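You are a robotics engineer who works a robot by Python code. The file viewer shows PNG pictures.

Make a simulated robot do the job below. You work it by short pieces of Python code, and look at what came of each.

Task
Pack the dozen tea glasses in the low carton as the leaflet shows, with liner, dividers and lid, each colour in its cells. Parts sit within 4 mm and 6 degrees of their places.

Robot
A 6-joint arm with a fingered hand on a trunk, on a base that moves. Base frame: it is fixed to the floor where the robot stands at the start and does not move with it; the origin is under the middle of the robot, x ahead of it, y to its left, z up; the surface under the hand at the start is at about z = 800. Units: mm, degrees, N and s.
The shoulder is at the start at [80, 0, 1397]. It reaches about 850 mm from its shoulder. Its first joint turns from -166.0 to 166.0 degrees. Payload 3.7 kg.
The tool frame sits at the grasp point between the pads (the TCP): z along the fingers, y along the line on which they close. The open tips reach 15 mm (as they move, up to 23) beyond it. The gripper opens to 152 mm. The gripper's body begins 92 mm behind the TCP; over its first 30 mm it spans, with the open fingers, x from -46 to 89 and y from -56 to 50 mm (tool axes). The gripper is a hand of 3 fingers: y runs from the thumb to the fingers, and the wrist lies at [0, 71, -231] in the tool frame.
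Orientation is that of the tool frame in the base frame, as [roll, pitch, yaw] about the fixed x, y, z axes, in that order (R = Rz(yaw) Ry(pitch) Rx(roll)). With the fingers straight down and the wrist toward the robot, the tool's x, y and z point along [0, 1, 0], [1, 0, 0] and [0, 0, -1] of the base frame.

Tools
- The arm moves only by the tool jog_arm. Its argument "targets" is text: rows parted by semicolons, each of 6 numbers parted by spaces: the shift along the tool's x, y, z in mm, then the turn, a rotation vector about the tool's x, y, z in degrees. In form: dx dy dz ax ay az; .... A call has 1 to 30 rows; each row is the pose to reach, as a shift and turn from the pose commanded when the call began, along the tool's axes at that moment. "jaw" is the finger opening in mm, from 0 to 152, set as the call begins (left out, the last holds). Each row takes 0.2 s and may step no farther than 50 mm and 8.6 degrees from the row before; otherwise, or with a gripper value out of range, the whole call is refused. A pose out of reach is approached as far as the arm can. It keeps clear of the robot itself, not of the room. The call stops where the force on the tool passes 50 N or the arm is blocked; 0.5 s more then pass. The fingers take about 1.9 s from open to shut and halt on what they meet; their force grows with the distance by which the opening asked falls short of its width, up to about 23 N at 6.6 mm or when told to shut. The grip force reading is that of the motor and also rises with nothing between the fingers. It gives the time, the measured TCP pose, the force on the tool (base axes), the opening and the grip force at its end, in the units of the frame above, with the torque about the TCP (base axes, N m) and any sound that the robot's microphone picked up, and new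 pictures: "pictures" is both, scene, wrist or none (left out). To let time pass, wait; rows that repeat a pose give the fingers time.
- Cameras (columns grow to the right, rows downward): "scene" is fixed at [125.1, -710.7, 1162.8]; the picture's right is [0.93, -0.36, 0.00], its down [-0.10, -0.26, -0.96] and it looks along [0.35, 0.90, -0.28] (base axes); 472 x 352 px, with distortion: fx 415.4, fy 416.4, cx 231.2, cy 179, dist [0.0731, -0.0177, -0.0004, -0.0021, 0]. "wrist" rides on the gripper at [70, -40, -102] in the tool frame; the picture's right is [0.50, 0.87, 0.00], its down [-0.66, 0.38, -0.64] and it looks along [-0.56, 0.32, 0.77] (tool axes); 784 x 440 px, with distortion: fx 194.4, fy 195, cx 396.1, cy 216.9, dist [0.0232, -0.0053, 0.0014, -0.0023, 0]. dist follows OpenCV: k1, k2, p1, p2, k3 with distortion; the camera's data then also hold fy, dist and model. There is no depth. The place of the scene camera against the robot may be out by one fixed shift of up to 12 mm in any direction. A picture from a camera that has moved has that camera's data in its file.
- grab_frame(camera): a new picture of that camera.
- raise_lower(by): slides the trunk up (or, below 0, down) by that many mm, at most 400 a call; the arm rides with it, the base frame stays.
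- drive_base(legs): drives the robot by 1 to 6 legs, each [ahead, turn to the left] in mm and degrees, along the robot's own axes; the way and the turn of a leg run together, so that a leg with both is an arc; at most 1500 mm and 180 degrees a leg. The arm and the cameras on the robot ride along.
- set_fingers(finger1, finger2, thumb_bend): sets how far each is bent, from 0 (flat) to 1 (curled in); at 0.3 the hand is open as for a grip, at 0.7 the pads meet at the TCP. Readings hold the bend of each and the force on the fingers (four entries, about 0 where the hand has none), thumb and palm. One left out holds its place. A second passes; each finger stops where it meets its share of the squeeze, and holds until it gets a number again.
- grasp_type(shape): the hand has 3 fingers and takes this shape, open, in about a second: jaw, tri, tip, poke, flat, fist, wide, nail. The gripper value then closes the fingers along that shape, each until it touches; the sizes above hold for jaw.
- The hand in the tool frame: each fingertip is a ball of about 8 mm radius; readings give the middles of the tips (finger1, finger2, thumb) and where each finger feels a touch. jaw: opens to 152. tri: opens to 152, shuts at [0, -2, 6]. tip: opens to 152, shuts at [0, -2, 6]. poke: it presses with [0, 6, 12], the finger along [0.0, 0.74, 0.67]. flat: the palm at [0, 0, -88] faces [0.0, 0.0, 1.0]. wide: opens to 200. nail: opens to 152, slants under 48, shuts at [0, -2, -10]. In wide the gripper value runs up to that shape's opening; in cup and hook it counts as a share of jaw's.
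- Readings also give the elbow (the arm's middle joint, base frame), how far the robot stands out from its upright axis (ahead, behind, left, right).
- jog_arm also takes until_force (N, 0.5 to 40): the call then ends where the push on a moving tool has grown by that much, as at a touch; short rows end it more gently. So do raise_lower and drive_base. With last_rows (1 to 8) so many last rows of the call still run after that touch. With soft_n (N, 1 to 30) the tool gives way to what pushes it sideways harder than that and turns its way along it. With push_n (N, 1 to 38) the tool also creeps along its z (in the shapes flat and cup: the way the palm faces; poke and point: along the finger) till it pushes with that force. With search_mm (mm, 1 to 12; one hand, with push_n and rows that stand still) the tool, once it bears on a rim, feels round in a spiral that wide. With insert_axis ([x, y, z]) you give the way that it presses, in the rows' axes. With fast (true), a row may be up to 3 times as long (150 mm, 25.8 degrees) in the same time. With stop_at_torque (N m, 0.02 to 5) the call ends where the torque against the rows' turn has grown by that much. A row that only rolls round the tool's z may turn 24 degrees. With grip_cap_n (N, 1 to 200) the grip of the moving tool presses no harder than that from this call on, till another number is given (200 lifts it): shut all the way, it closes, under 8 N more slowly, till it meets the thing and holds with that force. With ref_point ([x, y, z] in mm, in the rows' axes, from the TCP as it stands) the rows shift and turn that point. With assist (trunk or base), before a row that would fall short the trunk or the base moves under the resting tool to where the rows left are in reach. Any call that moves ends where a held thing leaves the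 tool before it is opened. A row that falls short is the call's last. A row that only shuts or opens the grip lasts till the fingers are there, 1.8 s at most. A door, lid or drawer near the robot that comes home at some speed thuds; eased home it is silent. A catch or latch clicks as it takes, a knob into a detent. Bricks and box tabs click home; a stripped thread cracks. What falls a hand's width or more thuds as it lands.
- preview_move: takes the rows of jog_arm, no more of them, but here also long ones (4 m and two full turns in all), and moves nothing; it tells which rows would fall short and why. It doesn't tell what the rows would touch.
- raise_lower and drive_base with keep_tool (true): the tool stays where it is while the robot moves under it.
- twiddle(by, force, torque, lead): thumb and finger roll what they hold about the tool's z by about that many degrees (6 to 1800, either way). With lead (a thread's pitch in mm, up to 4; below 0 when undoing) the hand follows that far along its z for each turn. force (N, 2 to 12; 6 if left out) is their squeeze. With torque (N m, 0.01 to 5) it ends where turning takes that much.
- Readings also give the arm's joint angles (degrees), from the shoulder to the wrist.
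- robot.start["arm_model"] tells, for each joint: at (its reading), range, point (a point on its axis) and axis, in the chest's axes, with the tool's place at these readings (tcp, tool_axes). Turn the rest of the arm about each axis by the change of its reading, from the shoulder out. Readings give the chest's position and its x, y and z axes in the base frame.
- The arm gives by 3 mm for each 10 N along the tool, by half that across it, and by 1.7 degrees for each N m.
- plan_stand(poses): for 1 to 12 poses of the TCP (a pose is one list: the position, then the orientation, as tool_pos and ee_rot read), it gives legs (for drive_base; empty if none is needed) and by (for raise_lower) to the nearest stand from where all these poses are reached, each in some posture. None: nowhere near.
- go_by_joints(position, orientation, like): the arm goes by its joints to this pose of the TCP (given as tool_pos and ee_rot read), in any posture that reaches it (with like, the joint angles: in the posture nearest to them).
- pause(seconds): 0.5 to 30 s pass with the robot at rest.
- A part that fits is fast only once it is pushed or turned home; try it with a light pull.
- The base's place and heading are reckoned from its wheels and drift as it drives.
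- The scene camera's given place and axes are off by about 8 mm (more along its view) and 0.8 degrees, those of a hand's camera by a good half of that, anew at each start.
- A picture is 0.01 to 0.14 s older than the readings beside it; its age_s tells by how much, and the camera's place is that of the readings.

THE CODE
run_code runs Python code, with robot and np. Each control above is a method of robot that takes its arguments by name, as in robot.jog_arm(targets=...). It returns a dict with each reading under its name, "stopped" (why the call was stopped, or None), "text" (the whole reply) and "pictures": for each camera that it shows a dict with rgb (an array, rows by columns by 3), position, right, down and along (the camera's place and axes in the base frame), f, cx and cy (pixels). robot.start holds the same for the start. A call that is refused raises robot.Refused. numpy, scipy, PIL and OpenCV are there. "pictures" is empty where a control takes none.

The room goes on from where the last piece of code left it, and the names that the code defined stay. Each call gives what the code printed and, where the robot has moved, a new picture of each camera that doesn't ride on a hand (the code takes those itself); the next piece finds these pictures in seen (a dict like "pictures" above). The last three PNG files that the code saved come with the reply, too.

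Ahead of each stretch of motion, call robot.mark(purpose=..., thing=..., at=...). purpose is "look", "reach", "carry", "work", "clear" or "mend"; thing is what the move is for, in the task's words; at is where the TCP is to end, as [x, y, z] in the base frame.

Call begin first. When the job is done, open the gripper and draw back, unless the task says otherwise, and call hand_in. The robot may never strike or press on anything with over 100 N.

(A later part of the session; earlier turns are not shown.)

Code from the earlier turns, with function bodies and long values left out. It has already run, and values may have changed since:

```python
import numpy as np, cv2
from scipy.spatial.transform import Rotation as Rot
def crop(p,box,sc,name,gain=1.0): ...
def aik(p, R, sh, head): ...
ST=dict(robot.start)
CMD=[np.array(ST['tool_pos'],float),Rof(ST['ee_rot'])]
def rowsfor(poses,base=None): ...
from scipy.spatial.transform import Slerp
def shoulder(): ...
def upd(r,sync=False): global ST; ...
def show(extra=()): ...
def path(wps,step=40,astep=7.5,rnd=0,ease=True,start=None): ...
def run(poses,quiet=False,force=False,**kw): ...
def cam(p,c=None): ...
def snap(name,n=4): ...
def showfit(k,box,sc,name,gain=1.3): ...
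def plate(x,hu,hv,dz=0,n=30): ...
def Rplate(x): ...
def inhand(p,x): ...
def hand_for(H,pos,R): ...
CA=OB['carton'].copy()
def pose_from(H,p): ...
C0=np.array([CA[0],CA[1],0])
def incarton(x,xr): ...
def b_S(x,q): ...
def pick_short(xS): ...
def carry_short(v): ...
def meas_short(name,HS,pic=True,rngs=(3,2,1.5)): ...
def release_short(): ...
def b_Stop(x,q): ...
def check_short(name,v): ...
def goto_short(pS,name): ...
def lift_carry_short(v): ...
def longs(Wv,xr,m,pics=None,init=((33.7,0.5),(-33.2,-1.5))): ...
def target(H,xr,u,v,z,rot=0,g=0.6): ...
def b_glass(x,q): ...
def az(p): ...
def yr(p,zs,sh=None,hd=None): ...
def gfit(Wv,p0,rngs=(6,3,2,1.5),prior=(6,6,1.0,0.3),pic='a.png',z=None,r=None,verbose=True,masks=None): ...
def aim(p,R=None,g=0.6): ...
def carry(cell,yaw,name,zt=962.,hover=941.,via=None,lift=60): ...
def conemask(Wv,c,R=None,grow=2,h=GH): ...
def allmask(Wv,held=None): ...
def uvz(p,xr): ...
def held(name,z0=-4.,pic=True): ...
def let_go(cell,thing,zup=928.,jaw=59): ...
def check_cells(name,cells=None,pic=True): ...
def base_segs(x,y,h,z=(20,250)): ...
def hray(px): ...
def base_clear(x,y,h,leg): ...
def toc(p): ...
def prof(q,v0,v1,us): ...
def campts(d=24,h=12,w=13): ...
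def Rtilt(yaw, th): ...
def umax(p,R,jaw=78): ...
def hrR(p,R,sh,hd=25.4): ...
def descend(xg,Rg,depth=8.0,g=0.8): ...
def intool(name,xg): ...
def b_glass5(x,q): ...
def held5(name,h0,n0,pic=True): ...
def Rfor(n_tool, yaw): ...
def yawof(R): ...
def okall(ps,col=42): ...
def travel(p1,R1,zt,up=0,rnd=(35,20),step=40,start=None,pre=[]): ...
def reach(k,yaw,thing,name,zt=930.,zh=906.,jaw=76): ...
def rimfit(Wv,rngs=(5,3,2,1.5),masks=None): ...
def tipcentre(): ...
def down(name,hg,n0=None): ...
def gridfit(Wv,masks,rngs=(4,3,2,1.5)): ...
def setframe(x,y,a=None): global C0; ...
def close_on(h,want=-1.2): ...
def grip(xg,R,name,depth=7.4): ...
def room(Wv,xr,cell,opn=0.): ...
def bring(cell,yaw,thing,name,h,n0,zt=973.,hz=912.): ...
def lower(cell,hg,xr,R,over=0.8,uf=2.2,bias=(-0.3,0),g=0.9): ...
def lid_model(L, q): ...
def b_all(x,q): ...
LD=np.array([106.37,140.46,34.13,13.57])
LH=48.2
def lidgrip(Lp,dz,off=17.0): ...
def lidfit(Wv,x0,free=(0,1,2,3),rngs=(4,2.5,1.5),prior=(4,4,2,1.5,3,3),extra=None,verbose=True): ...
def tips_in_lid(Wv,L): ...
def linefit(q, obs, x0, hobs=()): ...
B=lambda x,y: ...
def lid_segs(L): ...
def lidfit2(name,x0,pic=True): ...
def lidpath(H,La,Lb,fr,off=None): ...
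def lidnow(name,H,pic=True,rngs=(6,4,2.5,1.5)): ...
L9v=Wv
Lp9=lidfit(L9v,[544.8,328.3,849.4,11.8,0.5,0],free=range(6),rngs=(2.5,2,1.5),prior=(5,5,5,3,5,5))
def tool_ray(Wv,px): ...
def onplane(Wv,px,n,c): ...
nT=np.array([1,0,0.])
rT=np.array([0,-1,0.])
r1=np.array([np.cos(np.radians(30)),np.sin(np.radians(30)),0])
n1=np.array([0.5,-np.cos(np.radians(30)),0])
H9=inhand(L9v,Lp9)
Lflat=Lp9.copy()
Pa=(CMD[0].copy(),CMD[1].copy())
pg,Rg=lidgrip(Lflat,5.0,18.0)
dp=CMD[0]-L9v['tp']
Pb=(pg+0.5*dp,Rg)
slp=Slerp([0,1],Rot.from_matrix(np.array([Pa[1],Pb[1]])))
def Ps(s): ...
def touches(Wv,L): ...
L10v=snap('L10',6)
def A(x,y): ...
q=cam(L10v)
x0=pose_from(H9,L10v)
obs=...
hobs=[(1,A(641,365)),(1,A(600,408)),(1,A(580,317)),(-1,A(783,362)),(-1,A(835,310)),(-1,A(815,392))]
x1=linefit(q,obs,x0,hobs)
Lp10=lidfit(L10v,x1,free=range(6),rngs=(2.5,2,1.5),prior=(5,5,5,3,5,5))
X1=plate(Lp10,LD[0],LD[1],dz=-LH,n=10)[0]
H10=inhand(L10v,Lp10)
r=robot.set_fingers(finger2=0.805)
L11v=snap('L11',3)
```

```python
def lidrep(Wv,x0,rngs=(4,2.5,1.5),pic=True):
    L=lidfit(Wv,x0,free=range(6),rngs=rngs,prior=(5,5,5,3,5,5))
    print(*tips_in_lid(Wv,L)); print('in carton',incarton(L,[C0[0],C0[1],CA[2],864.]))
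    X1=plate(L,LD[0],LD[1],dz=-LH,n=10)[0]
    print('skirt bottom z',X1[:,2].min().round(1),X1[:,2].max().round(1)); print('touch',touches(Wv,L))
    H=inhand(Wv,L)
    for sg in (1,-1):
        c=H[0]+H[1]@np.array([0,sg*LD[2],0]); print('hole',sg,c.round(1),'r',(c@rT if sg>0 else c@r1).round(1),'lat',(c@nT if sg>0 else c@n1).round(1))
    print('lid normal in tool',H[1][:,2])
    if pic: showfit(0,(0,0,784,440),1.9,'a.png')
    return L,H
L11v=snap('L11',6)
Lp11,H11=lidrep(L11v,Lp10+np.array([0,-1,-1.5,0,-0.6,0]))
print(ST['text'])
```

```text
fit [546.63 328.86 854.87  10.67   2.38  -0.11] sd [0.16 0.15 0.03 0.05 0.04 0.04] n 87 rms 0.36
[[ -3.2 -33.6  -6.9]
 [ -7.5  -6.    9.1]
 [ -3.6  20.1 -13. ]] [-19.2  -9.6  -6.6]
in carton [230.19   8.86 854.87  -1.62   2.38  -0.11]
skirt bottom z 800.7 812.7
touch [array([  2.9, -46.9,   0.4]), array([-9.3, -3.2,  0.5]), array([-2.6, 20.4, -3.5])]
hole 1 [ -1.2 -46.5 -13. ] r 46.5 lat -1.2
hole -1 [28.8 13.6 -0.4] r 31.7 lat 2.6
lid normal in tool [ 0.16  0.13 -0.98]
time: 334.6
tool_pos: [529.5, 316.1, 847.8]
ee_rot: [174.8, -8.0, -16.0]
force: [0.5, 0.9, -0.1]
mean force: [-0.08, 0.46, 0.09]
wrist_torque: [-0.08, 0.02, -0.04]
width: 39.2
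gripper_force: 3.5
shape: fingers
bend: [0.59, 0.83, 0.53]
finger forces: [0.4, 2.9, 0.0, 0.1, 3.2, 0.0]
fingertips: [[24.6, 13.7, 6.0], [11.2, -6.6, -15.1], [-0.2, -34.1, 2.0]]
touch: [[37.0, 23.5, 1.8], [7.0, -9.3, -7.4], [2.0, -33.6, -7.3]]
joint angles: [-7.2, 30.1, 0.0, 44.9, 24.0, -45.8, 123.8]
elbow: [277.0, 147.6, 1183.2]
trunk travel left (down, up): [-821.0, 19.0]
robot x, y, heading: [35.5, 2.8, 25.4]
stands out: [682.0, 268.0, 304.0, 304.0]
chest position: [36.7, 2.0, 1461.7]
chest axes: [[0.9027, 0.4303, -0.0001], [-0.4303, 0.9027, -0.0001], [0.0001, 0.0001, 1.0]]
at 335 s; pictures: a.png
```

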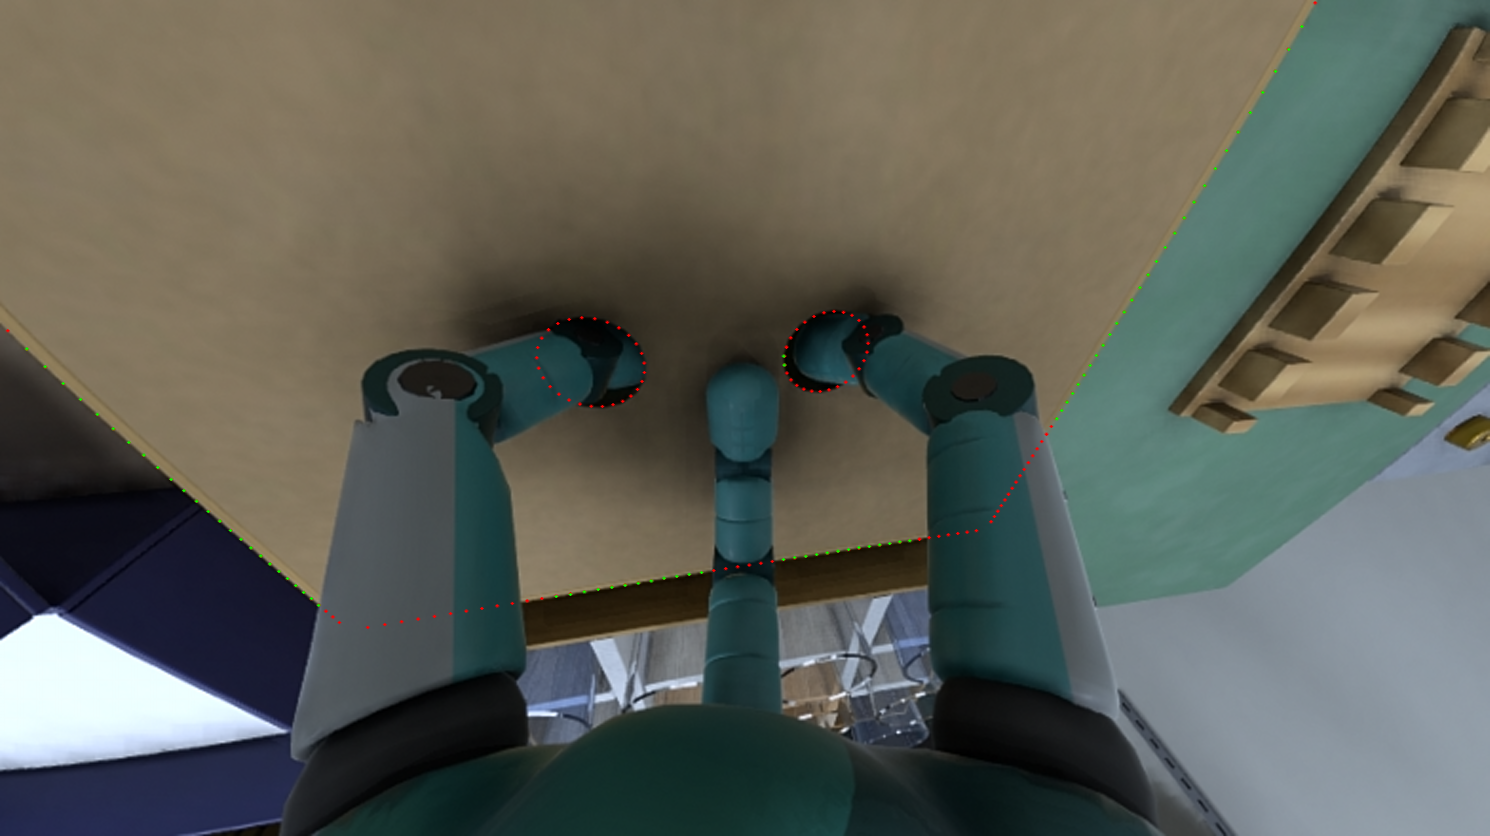

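```python
r=robot.set_fingers(finger1=0.573,finger2=0.79,thumb_bend=0.555); upd(r); show()
L12v=snap('L12',3)
crop(L12v,(0,0,784,440),1.9,'a.png',1.3)
```

```text
t 335.8 pos [529.6, 315.8, 848.2] rot [175.0, -7.9, -16.0] F [0.7, -0.9, 1.0] T [0.03, 0.02, 0.01] w 44.7 gf 1.1 stop None
   bend [0.59, 0.8, 0.55] ff [0.8, 1.1, 0.0, 0.0, 0.0, 0.0] tips [[25.8, 15.4, 5.8], [6.4, -3.9, -8.6], [0.5, -38.5, 7.8]] chest [36.5, 1.6, 1461.7]
   > mean force: [-0.09, -0.05, 0.23]
   > touch: [[21.2, 9.9, 5.5], [2.1, -7.0, -1.2], -]
at 336 s; pictures: scene, a.png
```

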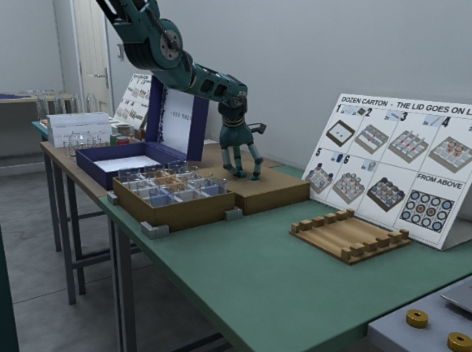

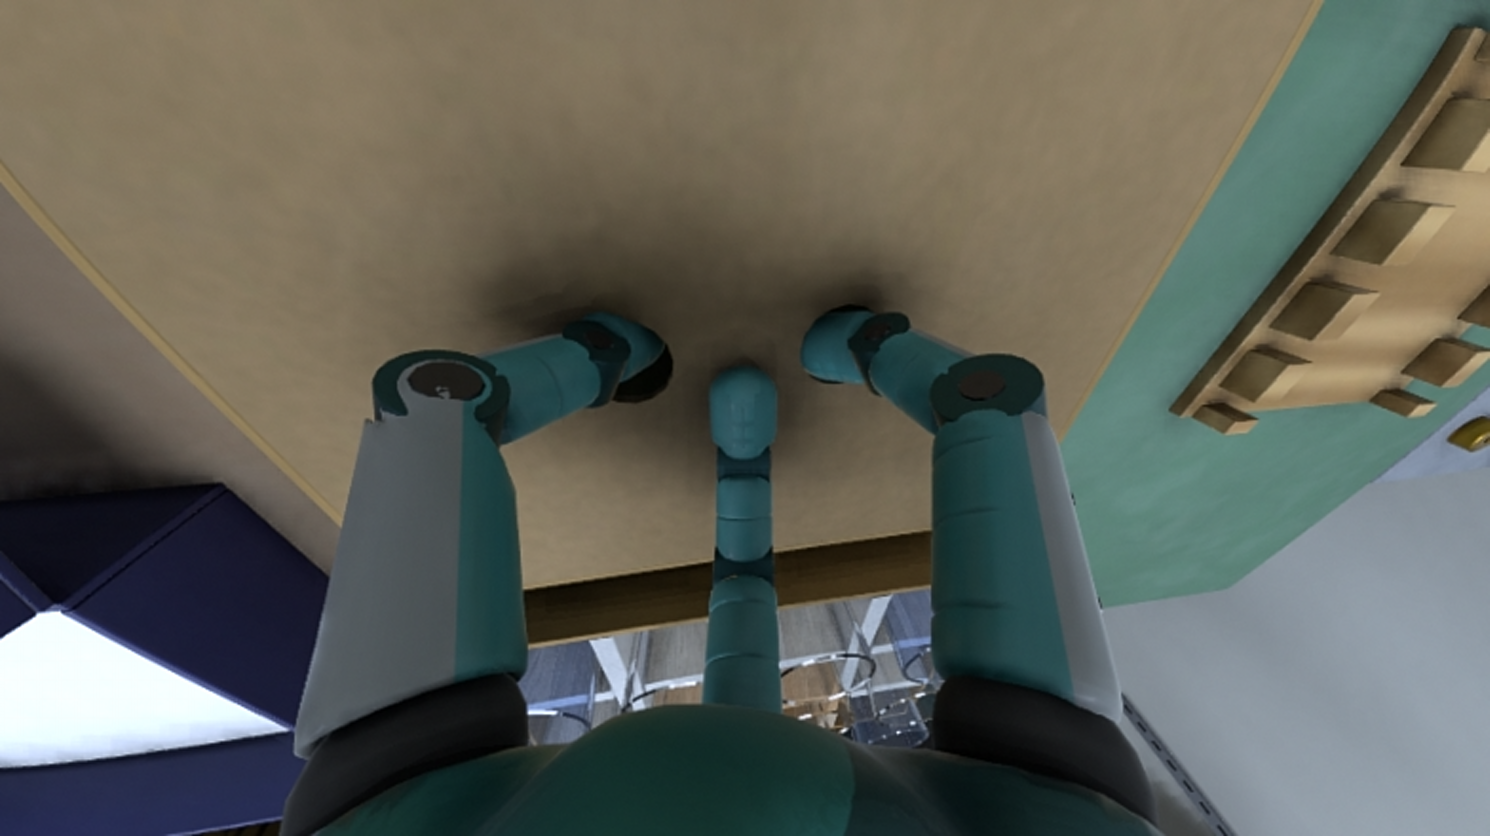

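```python
L12v=snap('L12',6)
q=cam(L12v)
obs=[(0,A(1322,2)),(0,A(1210,195)),(0,A(1062,442)),(2,A(2,184)),(2,A(180,368)),(2,A(338,525)),(3,A(530,589)),(3,A(700,564)),(3,A(925,531))]
hobs=[(1,A(672,362)),(1,A(635,402)),(-1,A(850,305))]
x1=linefit(q,obs,np.array([546,324,849.4,11,0.3,0]),hobs); print(x1)
Lp12,H12=lidrep(L12v,x1,rngs=(2.5,2,1.5))
```

```text
[545.9  321.03 848.8   14.24  -0.06   0.09]
fit [546.12 320.94 848.84  14.04   0.03  -0.02] sd [0.12 0.11 0.02 0.05 0.04 0.03] n 93 rms 0.37
[[ -2.6 -27.8  -1.5]
 [-10.4   0.4   8.4]
 [  3.3  30.6 -11.6]] [-17.3  -1.   -0.6]
in carton [228.01   1.24 848.84   1.75   0.03  -0.02]
skirt bottom z 800.5 800.8
touch [array([ -3.7, -20.8,  -2.3]), array([-12. ,   4.1,   0.2]), None]
hole 1 [ -2.5 -38.8  -4.4] r 38.8 lat -2.5
hole -1 [31.3 19.6  5.5] r 37.0 lat -1.3
lid normal in tool [ 0.14  0.09 -0.99]
at 336 s; pictures: a.png
```

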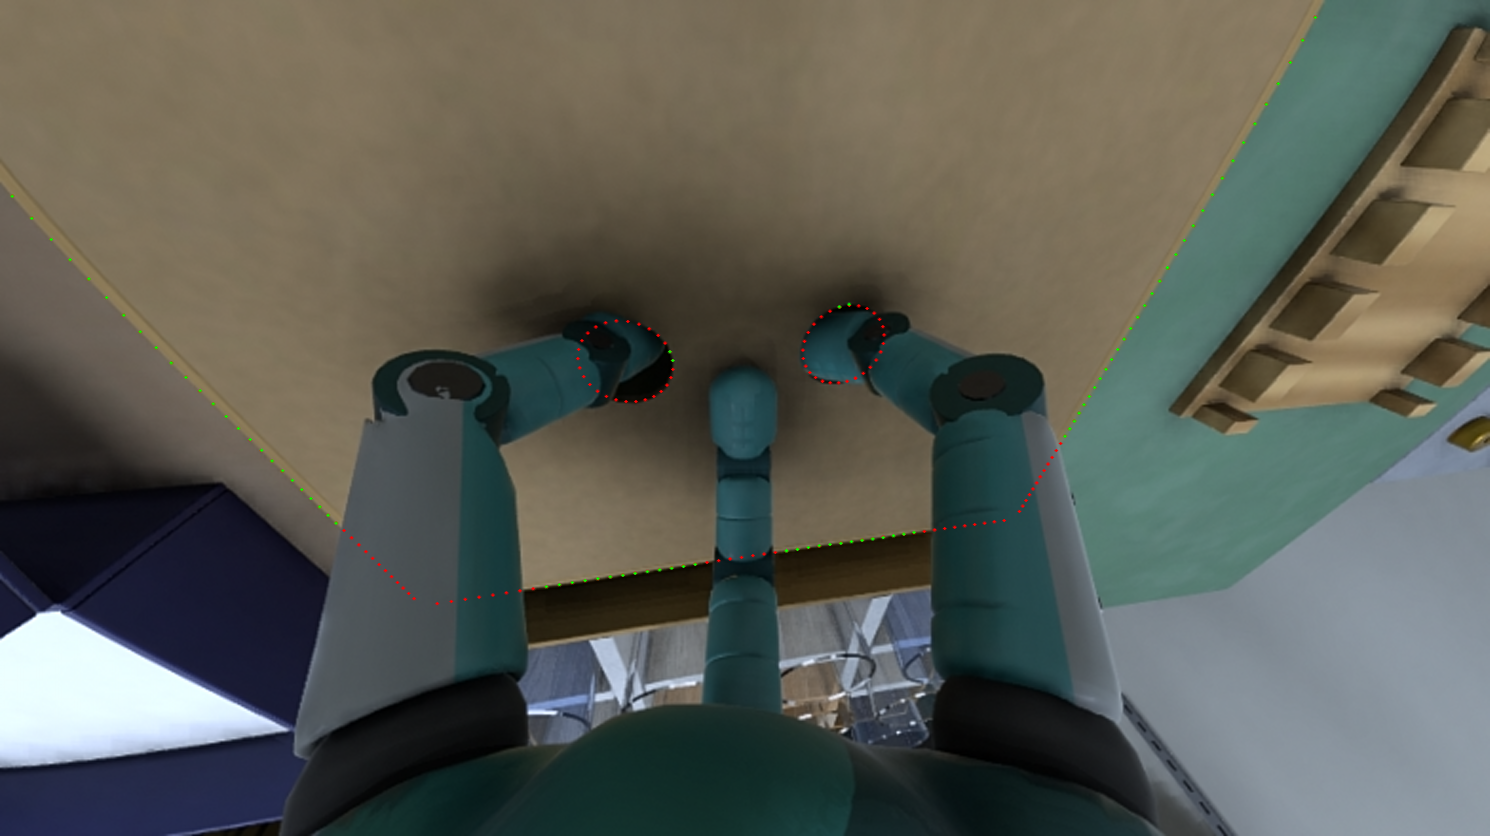

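```python
Lflat=Lp12.copy(); Lflat[4:]=0
pg,Rg=lidgrip(Lflat,5.2,16.5)
dp=CMD[0]-L12v['tp']; print('dp',dp, np.degrees(Rot.from_matrix(L12v['tR'].T@CMD[1]).as_rotvec()))
Pa=(CMD[0].copy(),CMD[1].copy()); Pb=(pg+0.7*dp,Rg)
slp=Slerp([0,1],Rot.from_matrix(np.array([Pa[1],Pb[1]])))
print(Pa[0],Pb[0])
robot.mark(purpose='reach',thing='lid',at=[round(float(x),1) for x in Pb[0]])
r=run([Ps(s) for s in (0.12,0.32,0.55,0.76,0.92,1.0)],until_force=5)
L13v=snap('L13',6)
Lp13,H13=lidrep(L13v,Lflat,rngs=(5,3,2,1.5))
```

```text
dp [-2.1   0.94 -1.89] [-0.04 -0.24  0.15]
[527.5  316.74 846.31] [528.65 317.6  852.72]
t 336.6 pos [527.0, 316.9, 849.5] rot [175.1, -7.6, -16.0] F [0.8, 0.7, 1.6] T [0.05, 0.02, 0.0] w 45.5 gf 0.7 stop stopped in row 2: the held thing left the tool; the commanded pose is now the measured one
   bend [0.57, 0.79, 0.55] ff [0.0, 1.5, 0.1, 0.0, 0.1, 0.1] tips [[28.2, 16.1, 6.2], [5.9, -3.1, -7.1], [0.7, -37.0, 6.4]] chest [36.3, 1.8, 1461.7]
   > touch: [-, [6.2, -9.0, -0.1], -]
   > joints allow a turn about the tool's z of: [30.0, -30.0]
   > stopped in row 2: the held thing left the tool; the commanded pose is now the measured one
fit [543.48 321.57 848.95  14.04   0.08   0.04] sd [0.17 0.14 0.03 0.05 0.04 0.04] n 89 rms 0.33
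[[ -0.7 -29.2  -0.4]
 [-11.    0.2   8.1]
 [  2.8  29.9  -8.9]] [-17.1  -0.5   0.5]
in carton [225.57   2.41 848.95   1.75   0.08   0.04]
skirt bottom z 800.5 801.0
touch [None, array([-7.2,  4.1,  0.7]), None]
hole 1 [ -2.6 -38.5  -3.1] r 38.5 lat -2.6
hole -1 [31.3 20.   6.5] r 37.1 lat -1.7
lid normal in tool [ 0.13  0.09 -0.99]
at 337 s; pictures: scene, a.png
```

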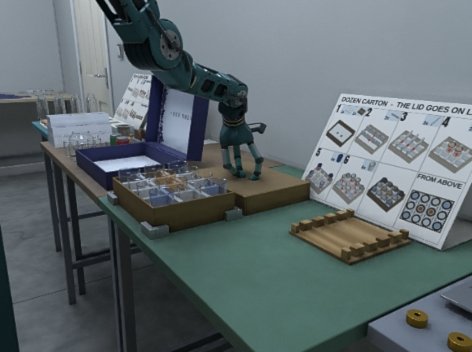

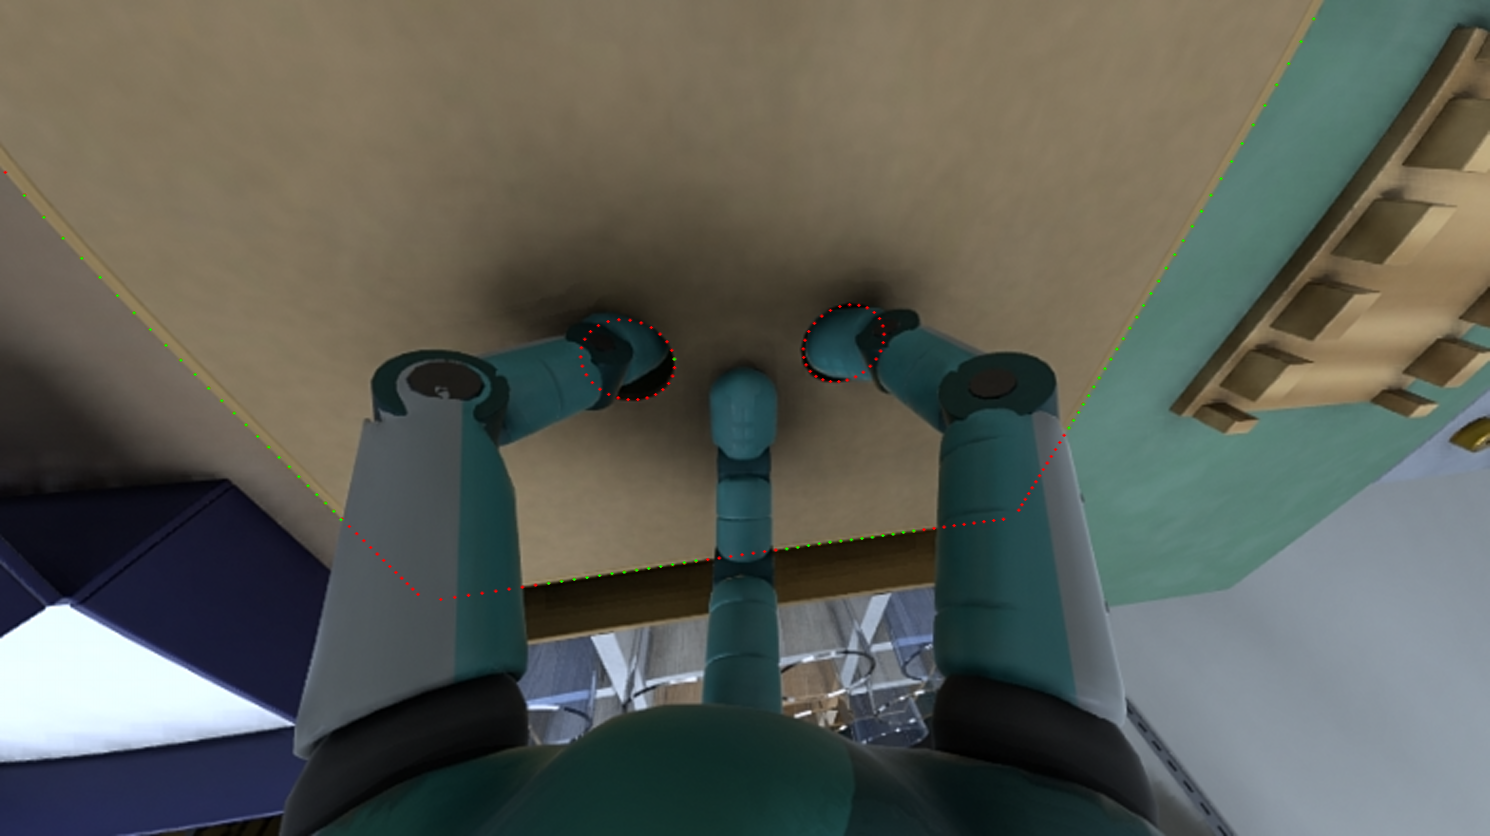

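```python
Lflat=Lp13.copy(); Lflat[4:]=0
pg,Rg=lidgrip(Lflat,5.2,16.5)
Pa=(CMD[0].copy(),CMD[1].copy()); Pb=(pg,Rg)
slp=Slerp([0,1],Rot.from_matrix(np.array([Pa[1],Pb[1]])))
print(Pa[0],Pb[0])
r=run([Ps(s) for s in (0.15,0.4,0.68,0.9,1.0)],until_force=5)
L14v=snap('L14',6)
Lp14,H14=lidrep(L14v,Lflat,rngs=(5,3,2,1.5))
```

```text
[527.  316.9 849.5] [527.48 317.57 854.15]
t 338.0 pos [528.7, 318.6, 853.9] rot [179.8, 0.0, -15.9] F [-0.1, -0.6, 0.1] T [-0.01, 0.02, 0.02] w 45.5 gf 0.1 stop None
   bend [0.57, 0.79, 0.55] ff [0.0, 0.0, 0.0, 0.0, 0.0, 0.0] tips [[28.2, 16.1, 6.2], [6.0, -3.7, -6.4], [0.7, -37.0, 6.4]] chest [36.7, 1.8, 1461.7]
   > joints allow a turn about the tool's z of: [30.0, -20.0]
fit [544.58 322.42 849.    13.96  -0.05  -0.05] sd [0.17 0.13 0.03 0.05 0.04 0.04] n 95 rms 0.3
[[  0.1 -27.9  -1.3]
 [ -9.3   0.4  11.3]
 [  2.7  31.8  -1.6]] [-16.3   0.1   4.9]
in carton [226.81   3.01 849.     1.67  -0.05  -0.05]
skirt bottom z 800.6 801.0
touch [None, array([-6.5,  4.8,  5. ]), None]
hole 1 [ -2.8 -37.6   4.8] r 37.6 lat -2.8
hole -1 [31.2 21.6  4.9] r 37.8 lat -3.1
lid normal in tool [-0.  0. -1.]
at 338 s; pictures: scene, a.png
```

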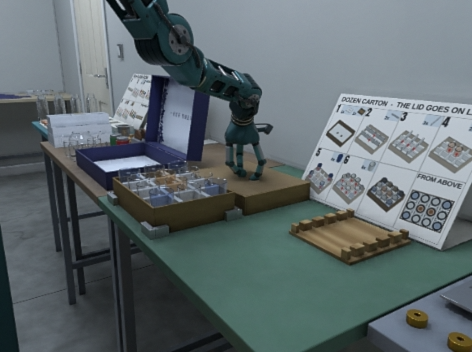

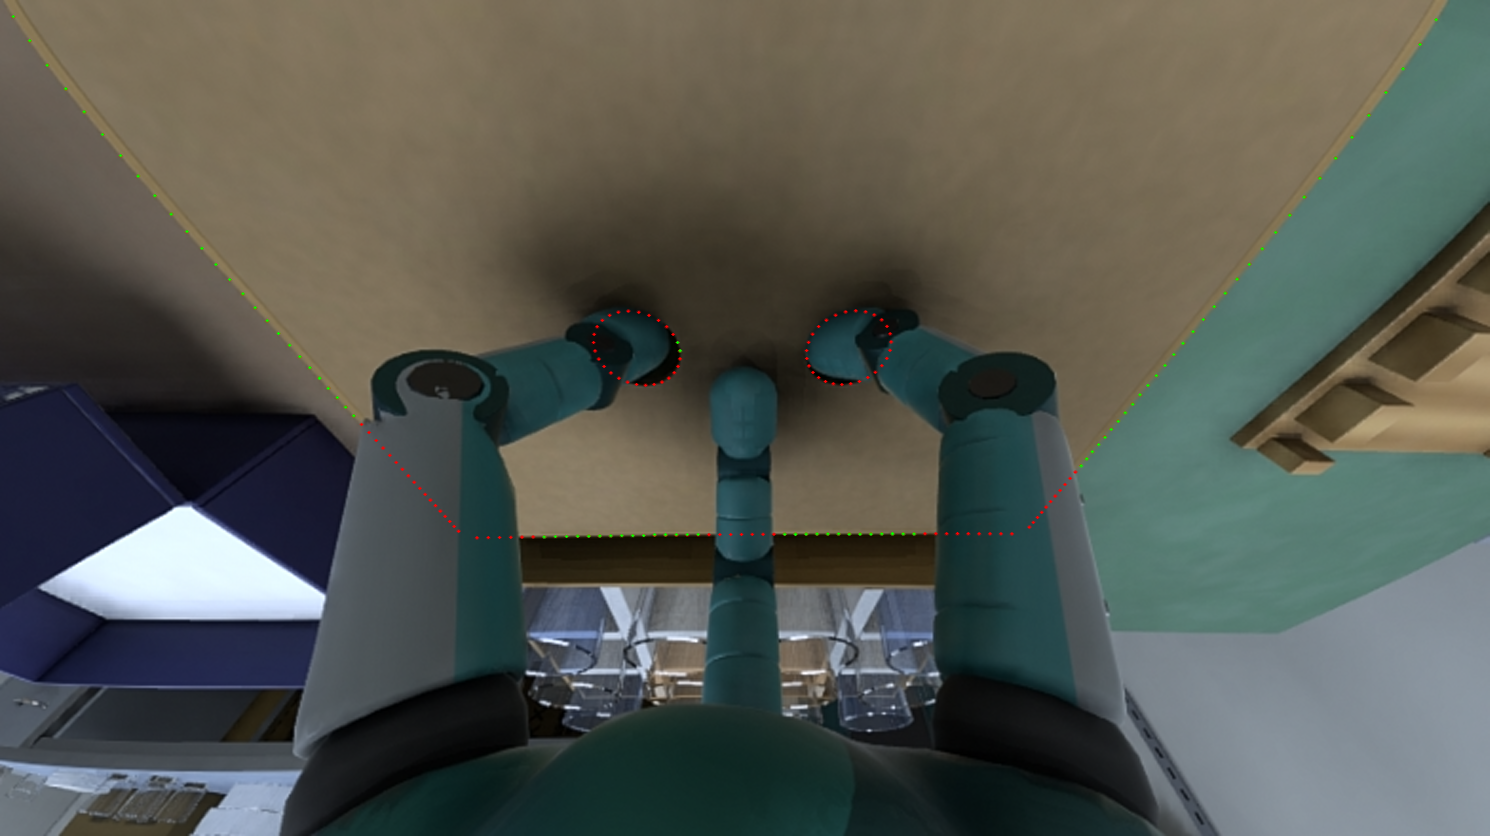

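```python
r=robot.set_fingers(finger1=0.586,thumb_bend=0.586); upd(r); show()
L15v=snap('L15',6)
Lp15,H15=lidrep(L15v,Lp14,rngs=(5,3,2,1.5))
```

```text
t 339.2 pos [528.6, 318.6, 854.1] rot [179.8, -0.1, -15.9] F [0.8, 0.2, 1.0] T [-0.01, 0.0, -0.04] w 38.6 gf 2.9 stop None
   bend [0.57, 0.79, 0.59] ff [2.6, 0.0, 0.0, 0.0, 2.9, 0.1] tips [[27.8, 16.2, 6.8], [6.0, -3.7, -6.4], [0.1, -29.7, 7.1]] chest [36.5, 1.8, 1461.7]
   > mean force: [0.1, 0.26, 0.11]
   > touch: [[25.6, 10.3, 7.5], -, [2.9, -24.2, 6.9]]
fit [544.25 321.4  849.05  14.12  -0.12  -0.08] sd [0.17 0.22 0.03 0.04 0.07 0.03] n 97 rms 0.35
[[  0.1 -26.9  -1.7]
 [ -8.8   1.3  11.5]
 [ -0.9  26.7  -2.1]] [-15.8   1.1   5.1]
in carton [226.28   2.08 849.05   1.83  -0.12  -0.08]
skirt bottom z 800.4 801.3
touch [array([  1.2, -20.6,  -2.4]), None, array([-1.2, 20.6, -1.9])]
hole 1 [ -2.8 -36.5   5. ] r 36.5 lat -2.8
hole -1 [31.3 22.6  5.1] r 38.4 lat -3.9
lid normal in tool [-0.  0. -1.]
at 339 s; pictures: scene, a.png
```

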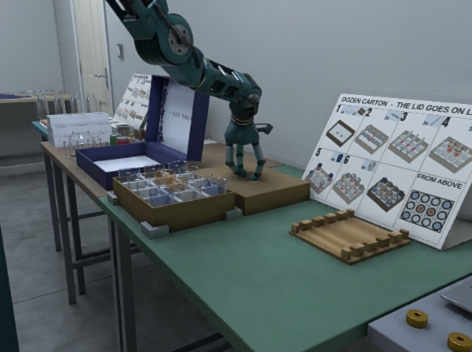

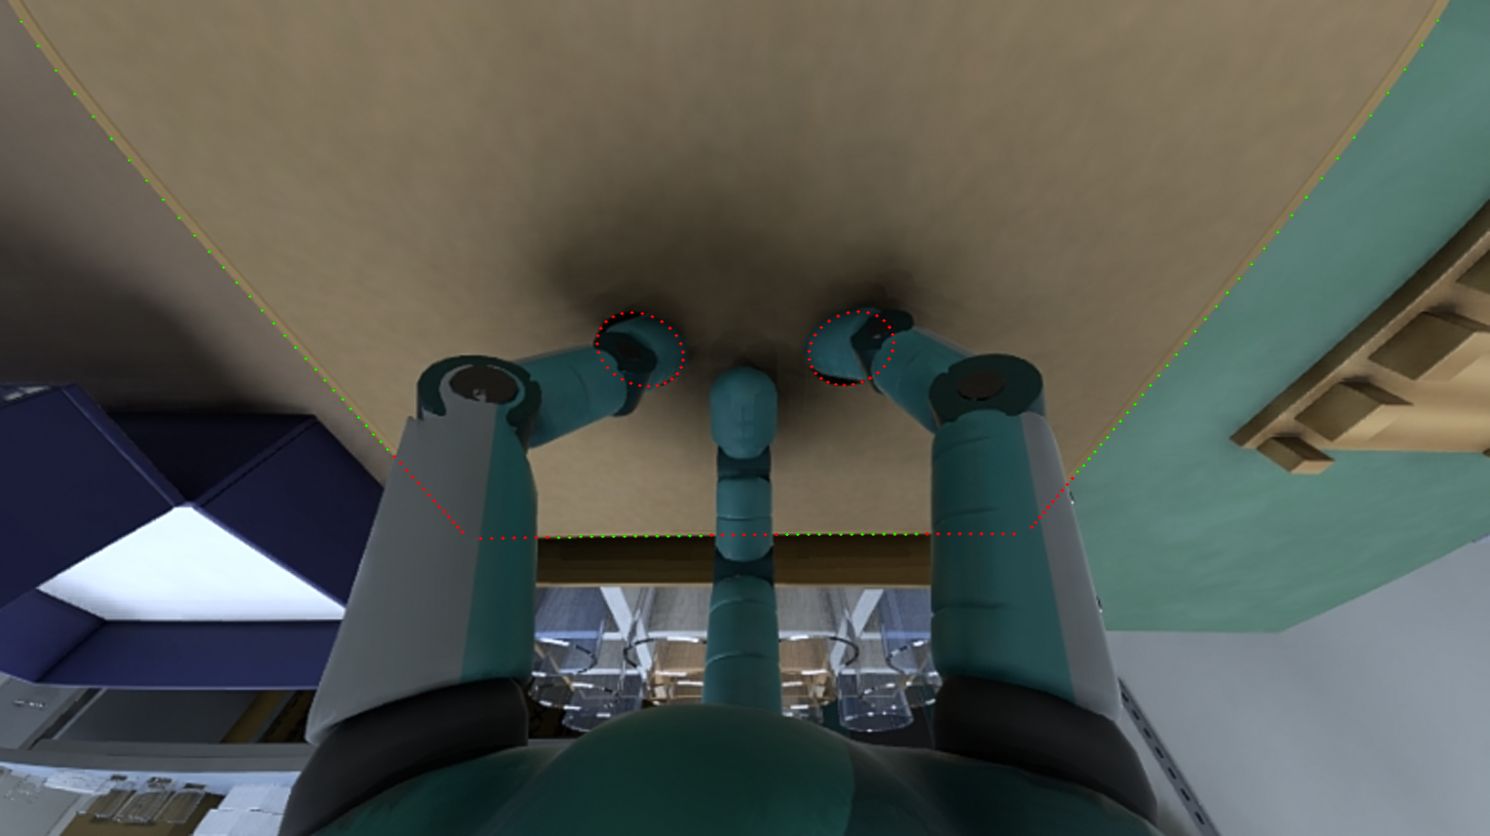

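```python
p0=CMD[0].copy(); R0=CMD[1].copy()
robot.mark(purpose='carry',thing='lid',at=[round(float(x),1) for x in p0+[0,0,40]])
ps=[(p0+np.array([0,0,d]),R0) for d in (2,6,12,20,29,36,40)]
print(okall(ps))
r=run(ps)
L16v=snap('L16',6)
Lp16,H16=lidrep(L16v,pose_from(H15,L16v),rngs=(5,3,2,1.5))
```

```text
(False, {'reach': 19.3, 'q6': -5.6, 'q7': 138.9, 'col': 314.1, 'q4': 40.7, 'rho': 452.8})
t 341.0 pos [528.8, 316.1, 893.8] rot [179.8, 0.0, -15.9] F [0.2, 0.3, -0.3] T [0.01, 0.01, -0.03] w 39.6 gf 1.2 stop None
   bend [0.57, 0.79, 0.58] ff [1.5, 0.1, 0.1, 0.0, 1.5, 0.1] tips [[27.8, 16.2, 6.8], [6.0, -3.7, -6.4], [-0.3, -30.9, 5.5]] chest [36.8, 1.9, 1461.7]
   > touch: [[24.7, 10.3, 7.3], -, [3.0, -25.0, 6.2]]
   > joints allow a turn about the tool's z of: [30.0, -40.0]
fit [544.54 319.29 888.19  14.44   1.69   2.94] sd [0.18 0.22 0.02 0.04 0.07 0.03] n 91 rms 0.37
[[ -0.2 -27.2  -0.3]
 [ -9.6   1.4  11.5]
 [ -0.7  27.6  -0.9]] [-16.3   1.    4.7]
in carton [226.12  -0.04 888.19   2.15   1.69   2.94]
skirt bottom z 830.6 849.5
touch [array([  0.1, -20.6,  -1. ]), None, array([-0.8, 20.8, -1.3])]
hole 1 [ -2.9 -36.9   4.5] r 36.9 lat -2.9
hole -1 [31.5 22.   6.7] r 38.3 lat -3.4
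lid normal in tool [ 0.06  0.   -1.  ]
at 341 s; pictures: scene, a.png
```

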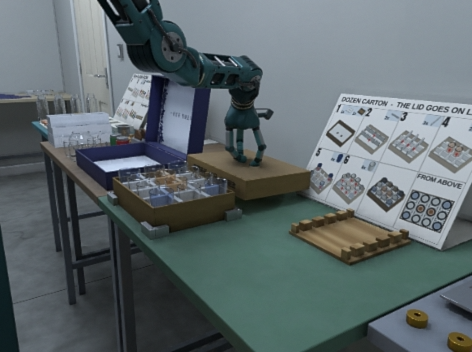

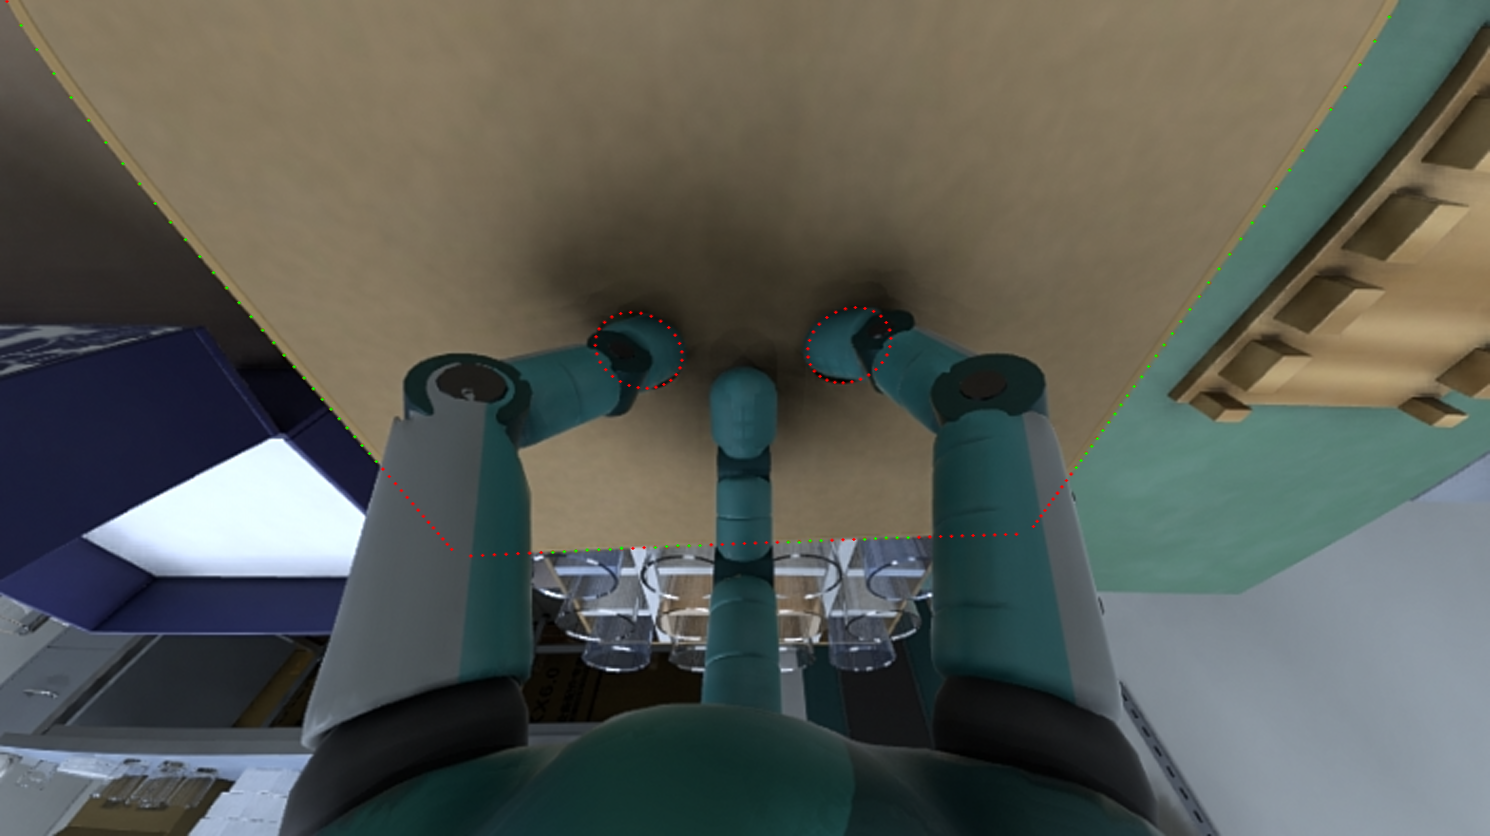

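```python
r=robot.set_fingers(finger1=0.597,thumb_bend=0.595); upd(r); show(); print(ST['joint angles'])
L17v=snap('L17',4)
Lp17,H17=lidrep(L17v,pose_from(H16,L17v),rngs=(5,3,2,1.5))
```

```text
t 341.8 pos [528.5, 316.0, 893.5] rot [179.7, 0.0, -15.9] F [0.3, -0.1, -0.4] T [0.03, 0.02, 0.0] w 37.9 gf 5.2 stop None
   bend [0.58, 0.79, 0.6] ff [4.7, 0.0, 0.0, 0.1, 4.8, 0.0] tips [[27.1, 16.1, 6.4], [6.0, -3.7, -6.4], [0.0, -30.0, 6.9]] chest [36.7, 1.9, 1461.7]
   > mean force: [-0.09, -0.11, -0.66]
   > touch: [[23.5, 10.1, 5.9], -, [3.2, -24.6, 7.3]]
[-2.4, 28.8, 0.0, 57.0, 32.2, -60.2, 123.9]
fit [543.46 319.15 887.33  14.64  -0.99   2.28] sd [0.17 0.21 0.02 0.04 0.07 0.03] n 95 rms 0.29
[[ -0.1 -26.9  -0.6]
 [ -8.7   0.7  12.2]
 [ -0.   26.6  -0.4]] [-15.5   0.6   5.6]
in carton [225.03   0.05 887.33   2.35  -0.99   2.28]
skirt bottom z 832.6 845.7
touch [array([ -0.2, -19.9,  -0. ]), None, array([ 0. , 20.3, -0.9])]
hole 1 [ -3.8 -36.5   6.6] r 36.5 lat -3.8
hole -1 [30.9 22.2  5.7] r 37.9 lat -3.8
lid normal in tool [ 0.03 -0.03 -1.  ]
at 342 s; pictures: scene, a.png
```

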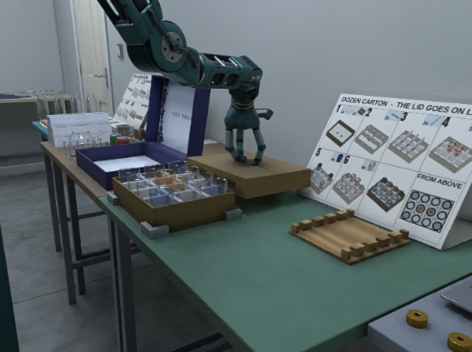

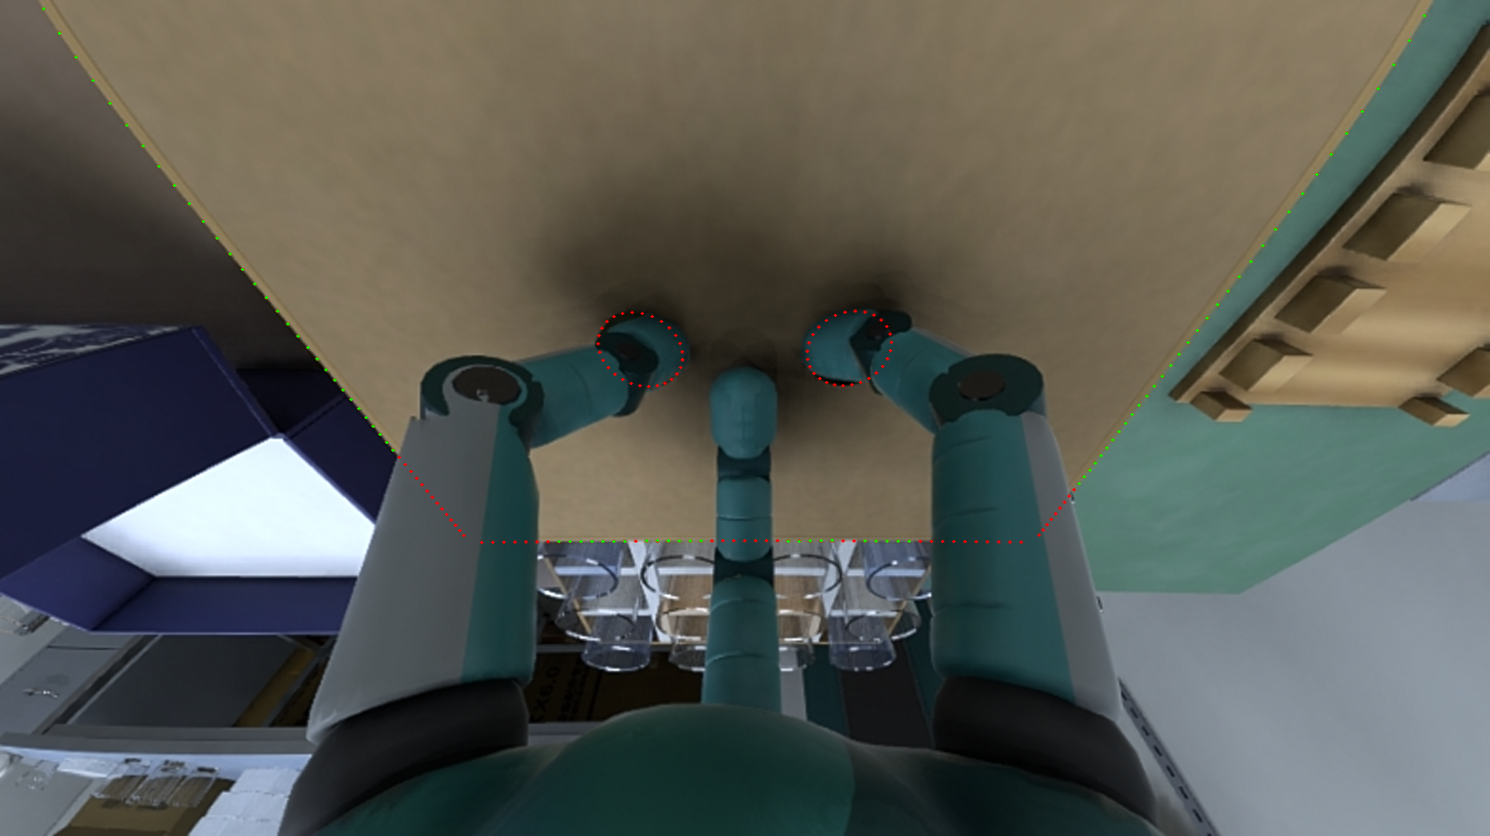

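```python
L18v=snap('L18',4)
Lp18,H18=lidrep(L18v,pose_from(H17,L18v),rngs=(5,3,2,1.5))
```

```text
fit [543.49 319.14 887.33  14.64  -0.99   2.28] sd [0.17 0.21 0.02 0.04 0.07 0.03] n 95 rms 0.3
[[ -0.1 -26.9  -0.6]
 [ -8.7   0.7  12.2]
 [ -0.   26.6  -0.4]] [-15.5   0.6   5.6]
in carton [225.06   0.04 887.33   2.35  -0.99   2.28]
skirt bottom z 832.6 845.7
touch [array([ -0.2, -19.9,  -0. ]), None, array([-0. , 20.3, -0.9])]
hole 1 [ -3.8 -36.6   6.6] r 36.6 lat -3.8
hole -1 [30.9 22.2  5.7] r 37.9 lat -3.8
lid normal in tool [ 0.03 -0.03 -1.  ]
at 342 s; pictures: a.png
```

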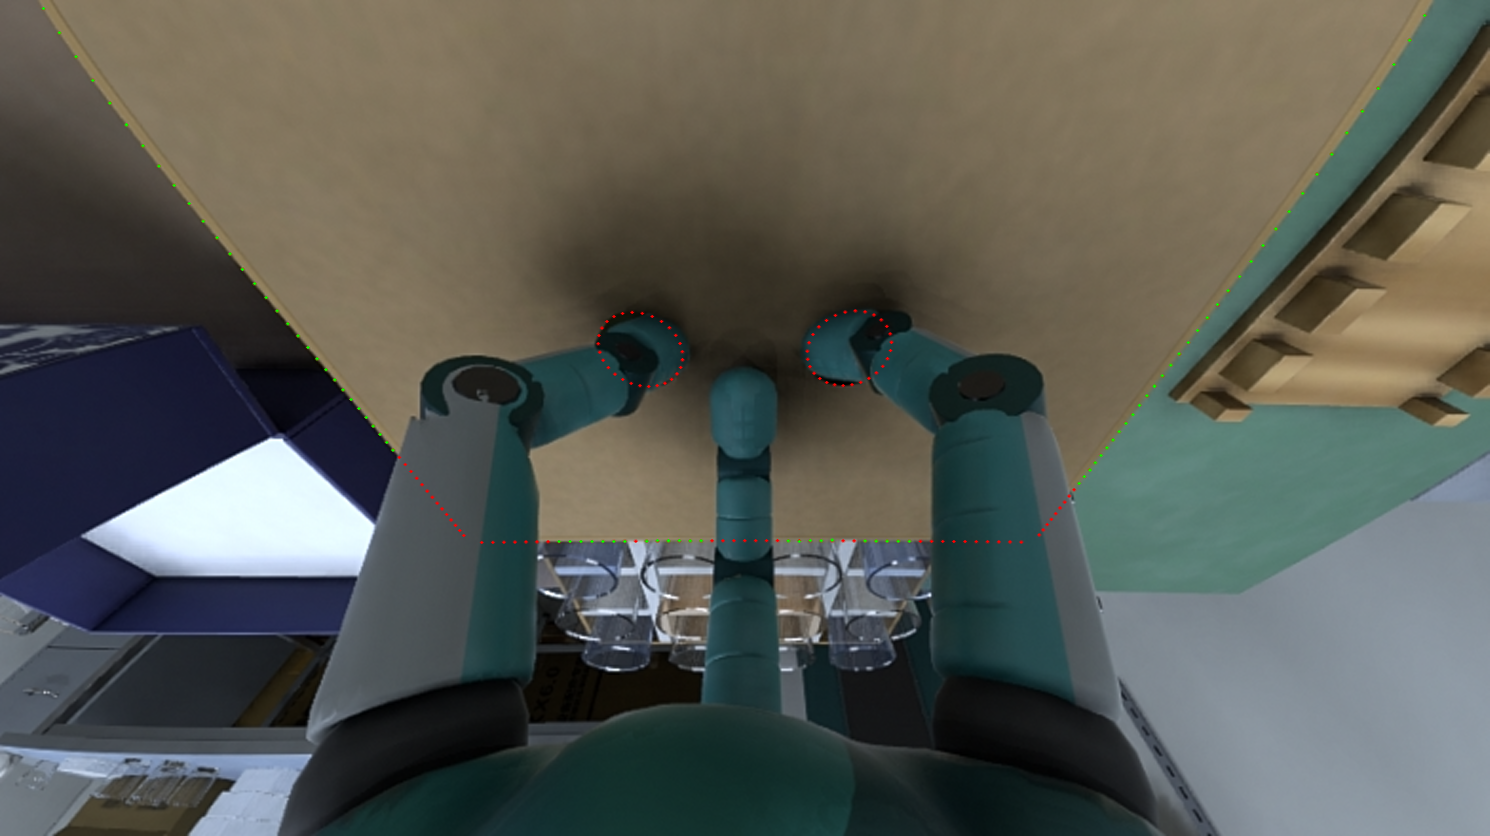

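```python
La=Lp18.copy()
Lup=np.array([La[0],La[1],957.,CA[2]+0.8,0,0.5])
Lov=np.array([C0[0],C0[1],957.,CA[2],0,0])
Ldn=np.array([C0[0],C0[1],889.7,CA[2],0,0])
for L in (La,Lup,0.5*(Lup+Lov),Lov,Ldn):
    p,R=hand_for(H18,L[:3],Rplate(L)); sh,hd=shoulder(); q,m=aik(p,R,sh,hd); print(p.round(1),Rot.from_matrix(R).as_euler('xyz',degrees=True).round(1),np.round(q,1),{k:round(float(v),1) for k,v in m.items()})
wps=[hand_for(H18,L[:3],Rplate(L)) for L in (Lup,Lov,Ldn)]
print(robot.preview_move(targets=rowsfor(path(wps,step=30)))['text'])
```

```text
[528.5 316.  893.5] [179.7   0.  -15.9] [  -2.5   28.8    0.    56.7   20.3 -120.6   32.9] {'reach': 41.9, 'q6': -5.6, 'q7': 139.1, 'col': 315.2, 'q4': 54.7, 'rho': 453.6}
[528.3 316.3 962.7] [-178.5   -1.   -17.5] [  -2.4   26.     0.    76.2   26.2 -133.6   41.9] {'reach': 87.1, 'q6': -18.6, 'q7': 130.1, 'col': 300.8, 'q4': 70.8, 'rho': 444.3}
[418.3 292.4 962.6] [-178.4   -1.2  -17.9] [  -7.8    7.5    0.   103.9   34.1 -138.6   55.2] {'reach': 175.7, 'q6': -23.6, 'q7': 116.8, 'col': 198.9, 'q4': 43.1, 'rho': 336.0}
[308.3 268.5 962.6] [-178.3   -1.5  -18.3] [ -17.9   -9.3    0.   122.7   39.2 -134.2   68. ] {'reach': 249.6, 'q6': -19.2, 'q7': 104.0, 'col': 100.2, 'q4': 24.3, 'rho': 233.4}
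[308.3 268.5 895.3] [-178.3   -1.5  -18.3] [ -17.9  -11.     0.   109.4   32.3 -122.    56.9] {'reach': 196.3, 'q6': -7.0, 'q7': 115.1, 'col': 90.8, 'q4': 37.6, 'rho': 233.4}
every row is in reach
fingertips at the last pose, as now bent (base frame): [[330.0, 245.0, 888.0], [316.0, 270.0, 901.0], [319.0, 297.0, 888.0]]
at 342 s; pictures: scene
```

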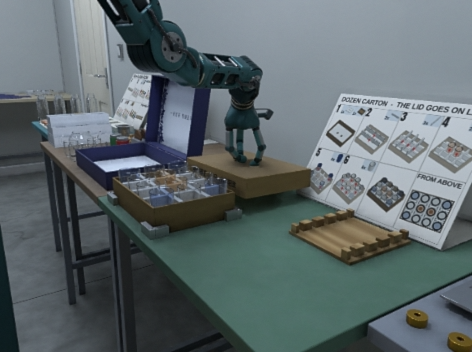

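```python
R0=np.array(robot.start['arm_model']['tool_axes'],float).T
for L in (La,Lup,0.5*(Lup+Lov),Lov,Ldn):
    p,R=hand_for(H18,L[:3],Rplate(L)); sh,hd=shoulder(); qq,m=aik(p,R,sh,hd); print(p.round(1),np.round(qq,1),{k:round(float(v),1) for k,v in m.items()})
print(CMD[0]-L18v['tp'],np.degrees(Rot.from_matrix(L18v['tR'].T@CMD[1]).as_rotvec()))
```

```text
[528.5 316.  893.5] [ -2.5  28.8   0.   56.7  32.1 -59.9 123.9] {'reach': 41.9, 'q6': 55.1, 'q7': 48.1, 'col': 315.2, 'q4': 54.7, 'rho': 453.6}
[528.3 316.3 962.7] [ -2.4  26.    0.   76.2  28.6 -71.9 133.4] {'reach': 87.1, 'q6': 43.1, 'q7': 38.6, 'col': 300.8, 'q4': 70.8, 'rho': 444.3}
[418.3 292.4 962.6] [ -7.8   7.5   0.  103.9  24.4 -77.5 142.7] {'reach': 175.7, 'q6': 37.5, 'q7': 29.3, 'col': 198.9, 'q4': 43.1, 'rho': 336.0}
[308.3 268.5 962.6] [-17.9  -9.3   0.  122.7  18.  -75.5 152.6] {'reach': 249.6, 'q6': 39.5, 'q7': 19.4, 'col': 100.2, 'q4': 24.3, 'rho': 233.4}
[308.3 268.5 895.3] [-17.9 -11.    0.  109.4  19.9 -61.4 147.4] {'reach': 196.3, 'q6': 53.6, 'q7': 24.6, 'col': 90.8, 'q4': 37.6, 'rho': 233.4}
[-1.02  1.57  0.65] [ 0.3  -0.    0.06]
at 342 s; pictures: none, as the robot has not moved
```

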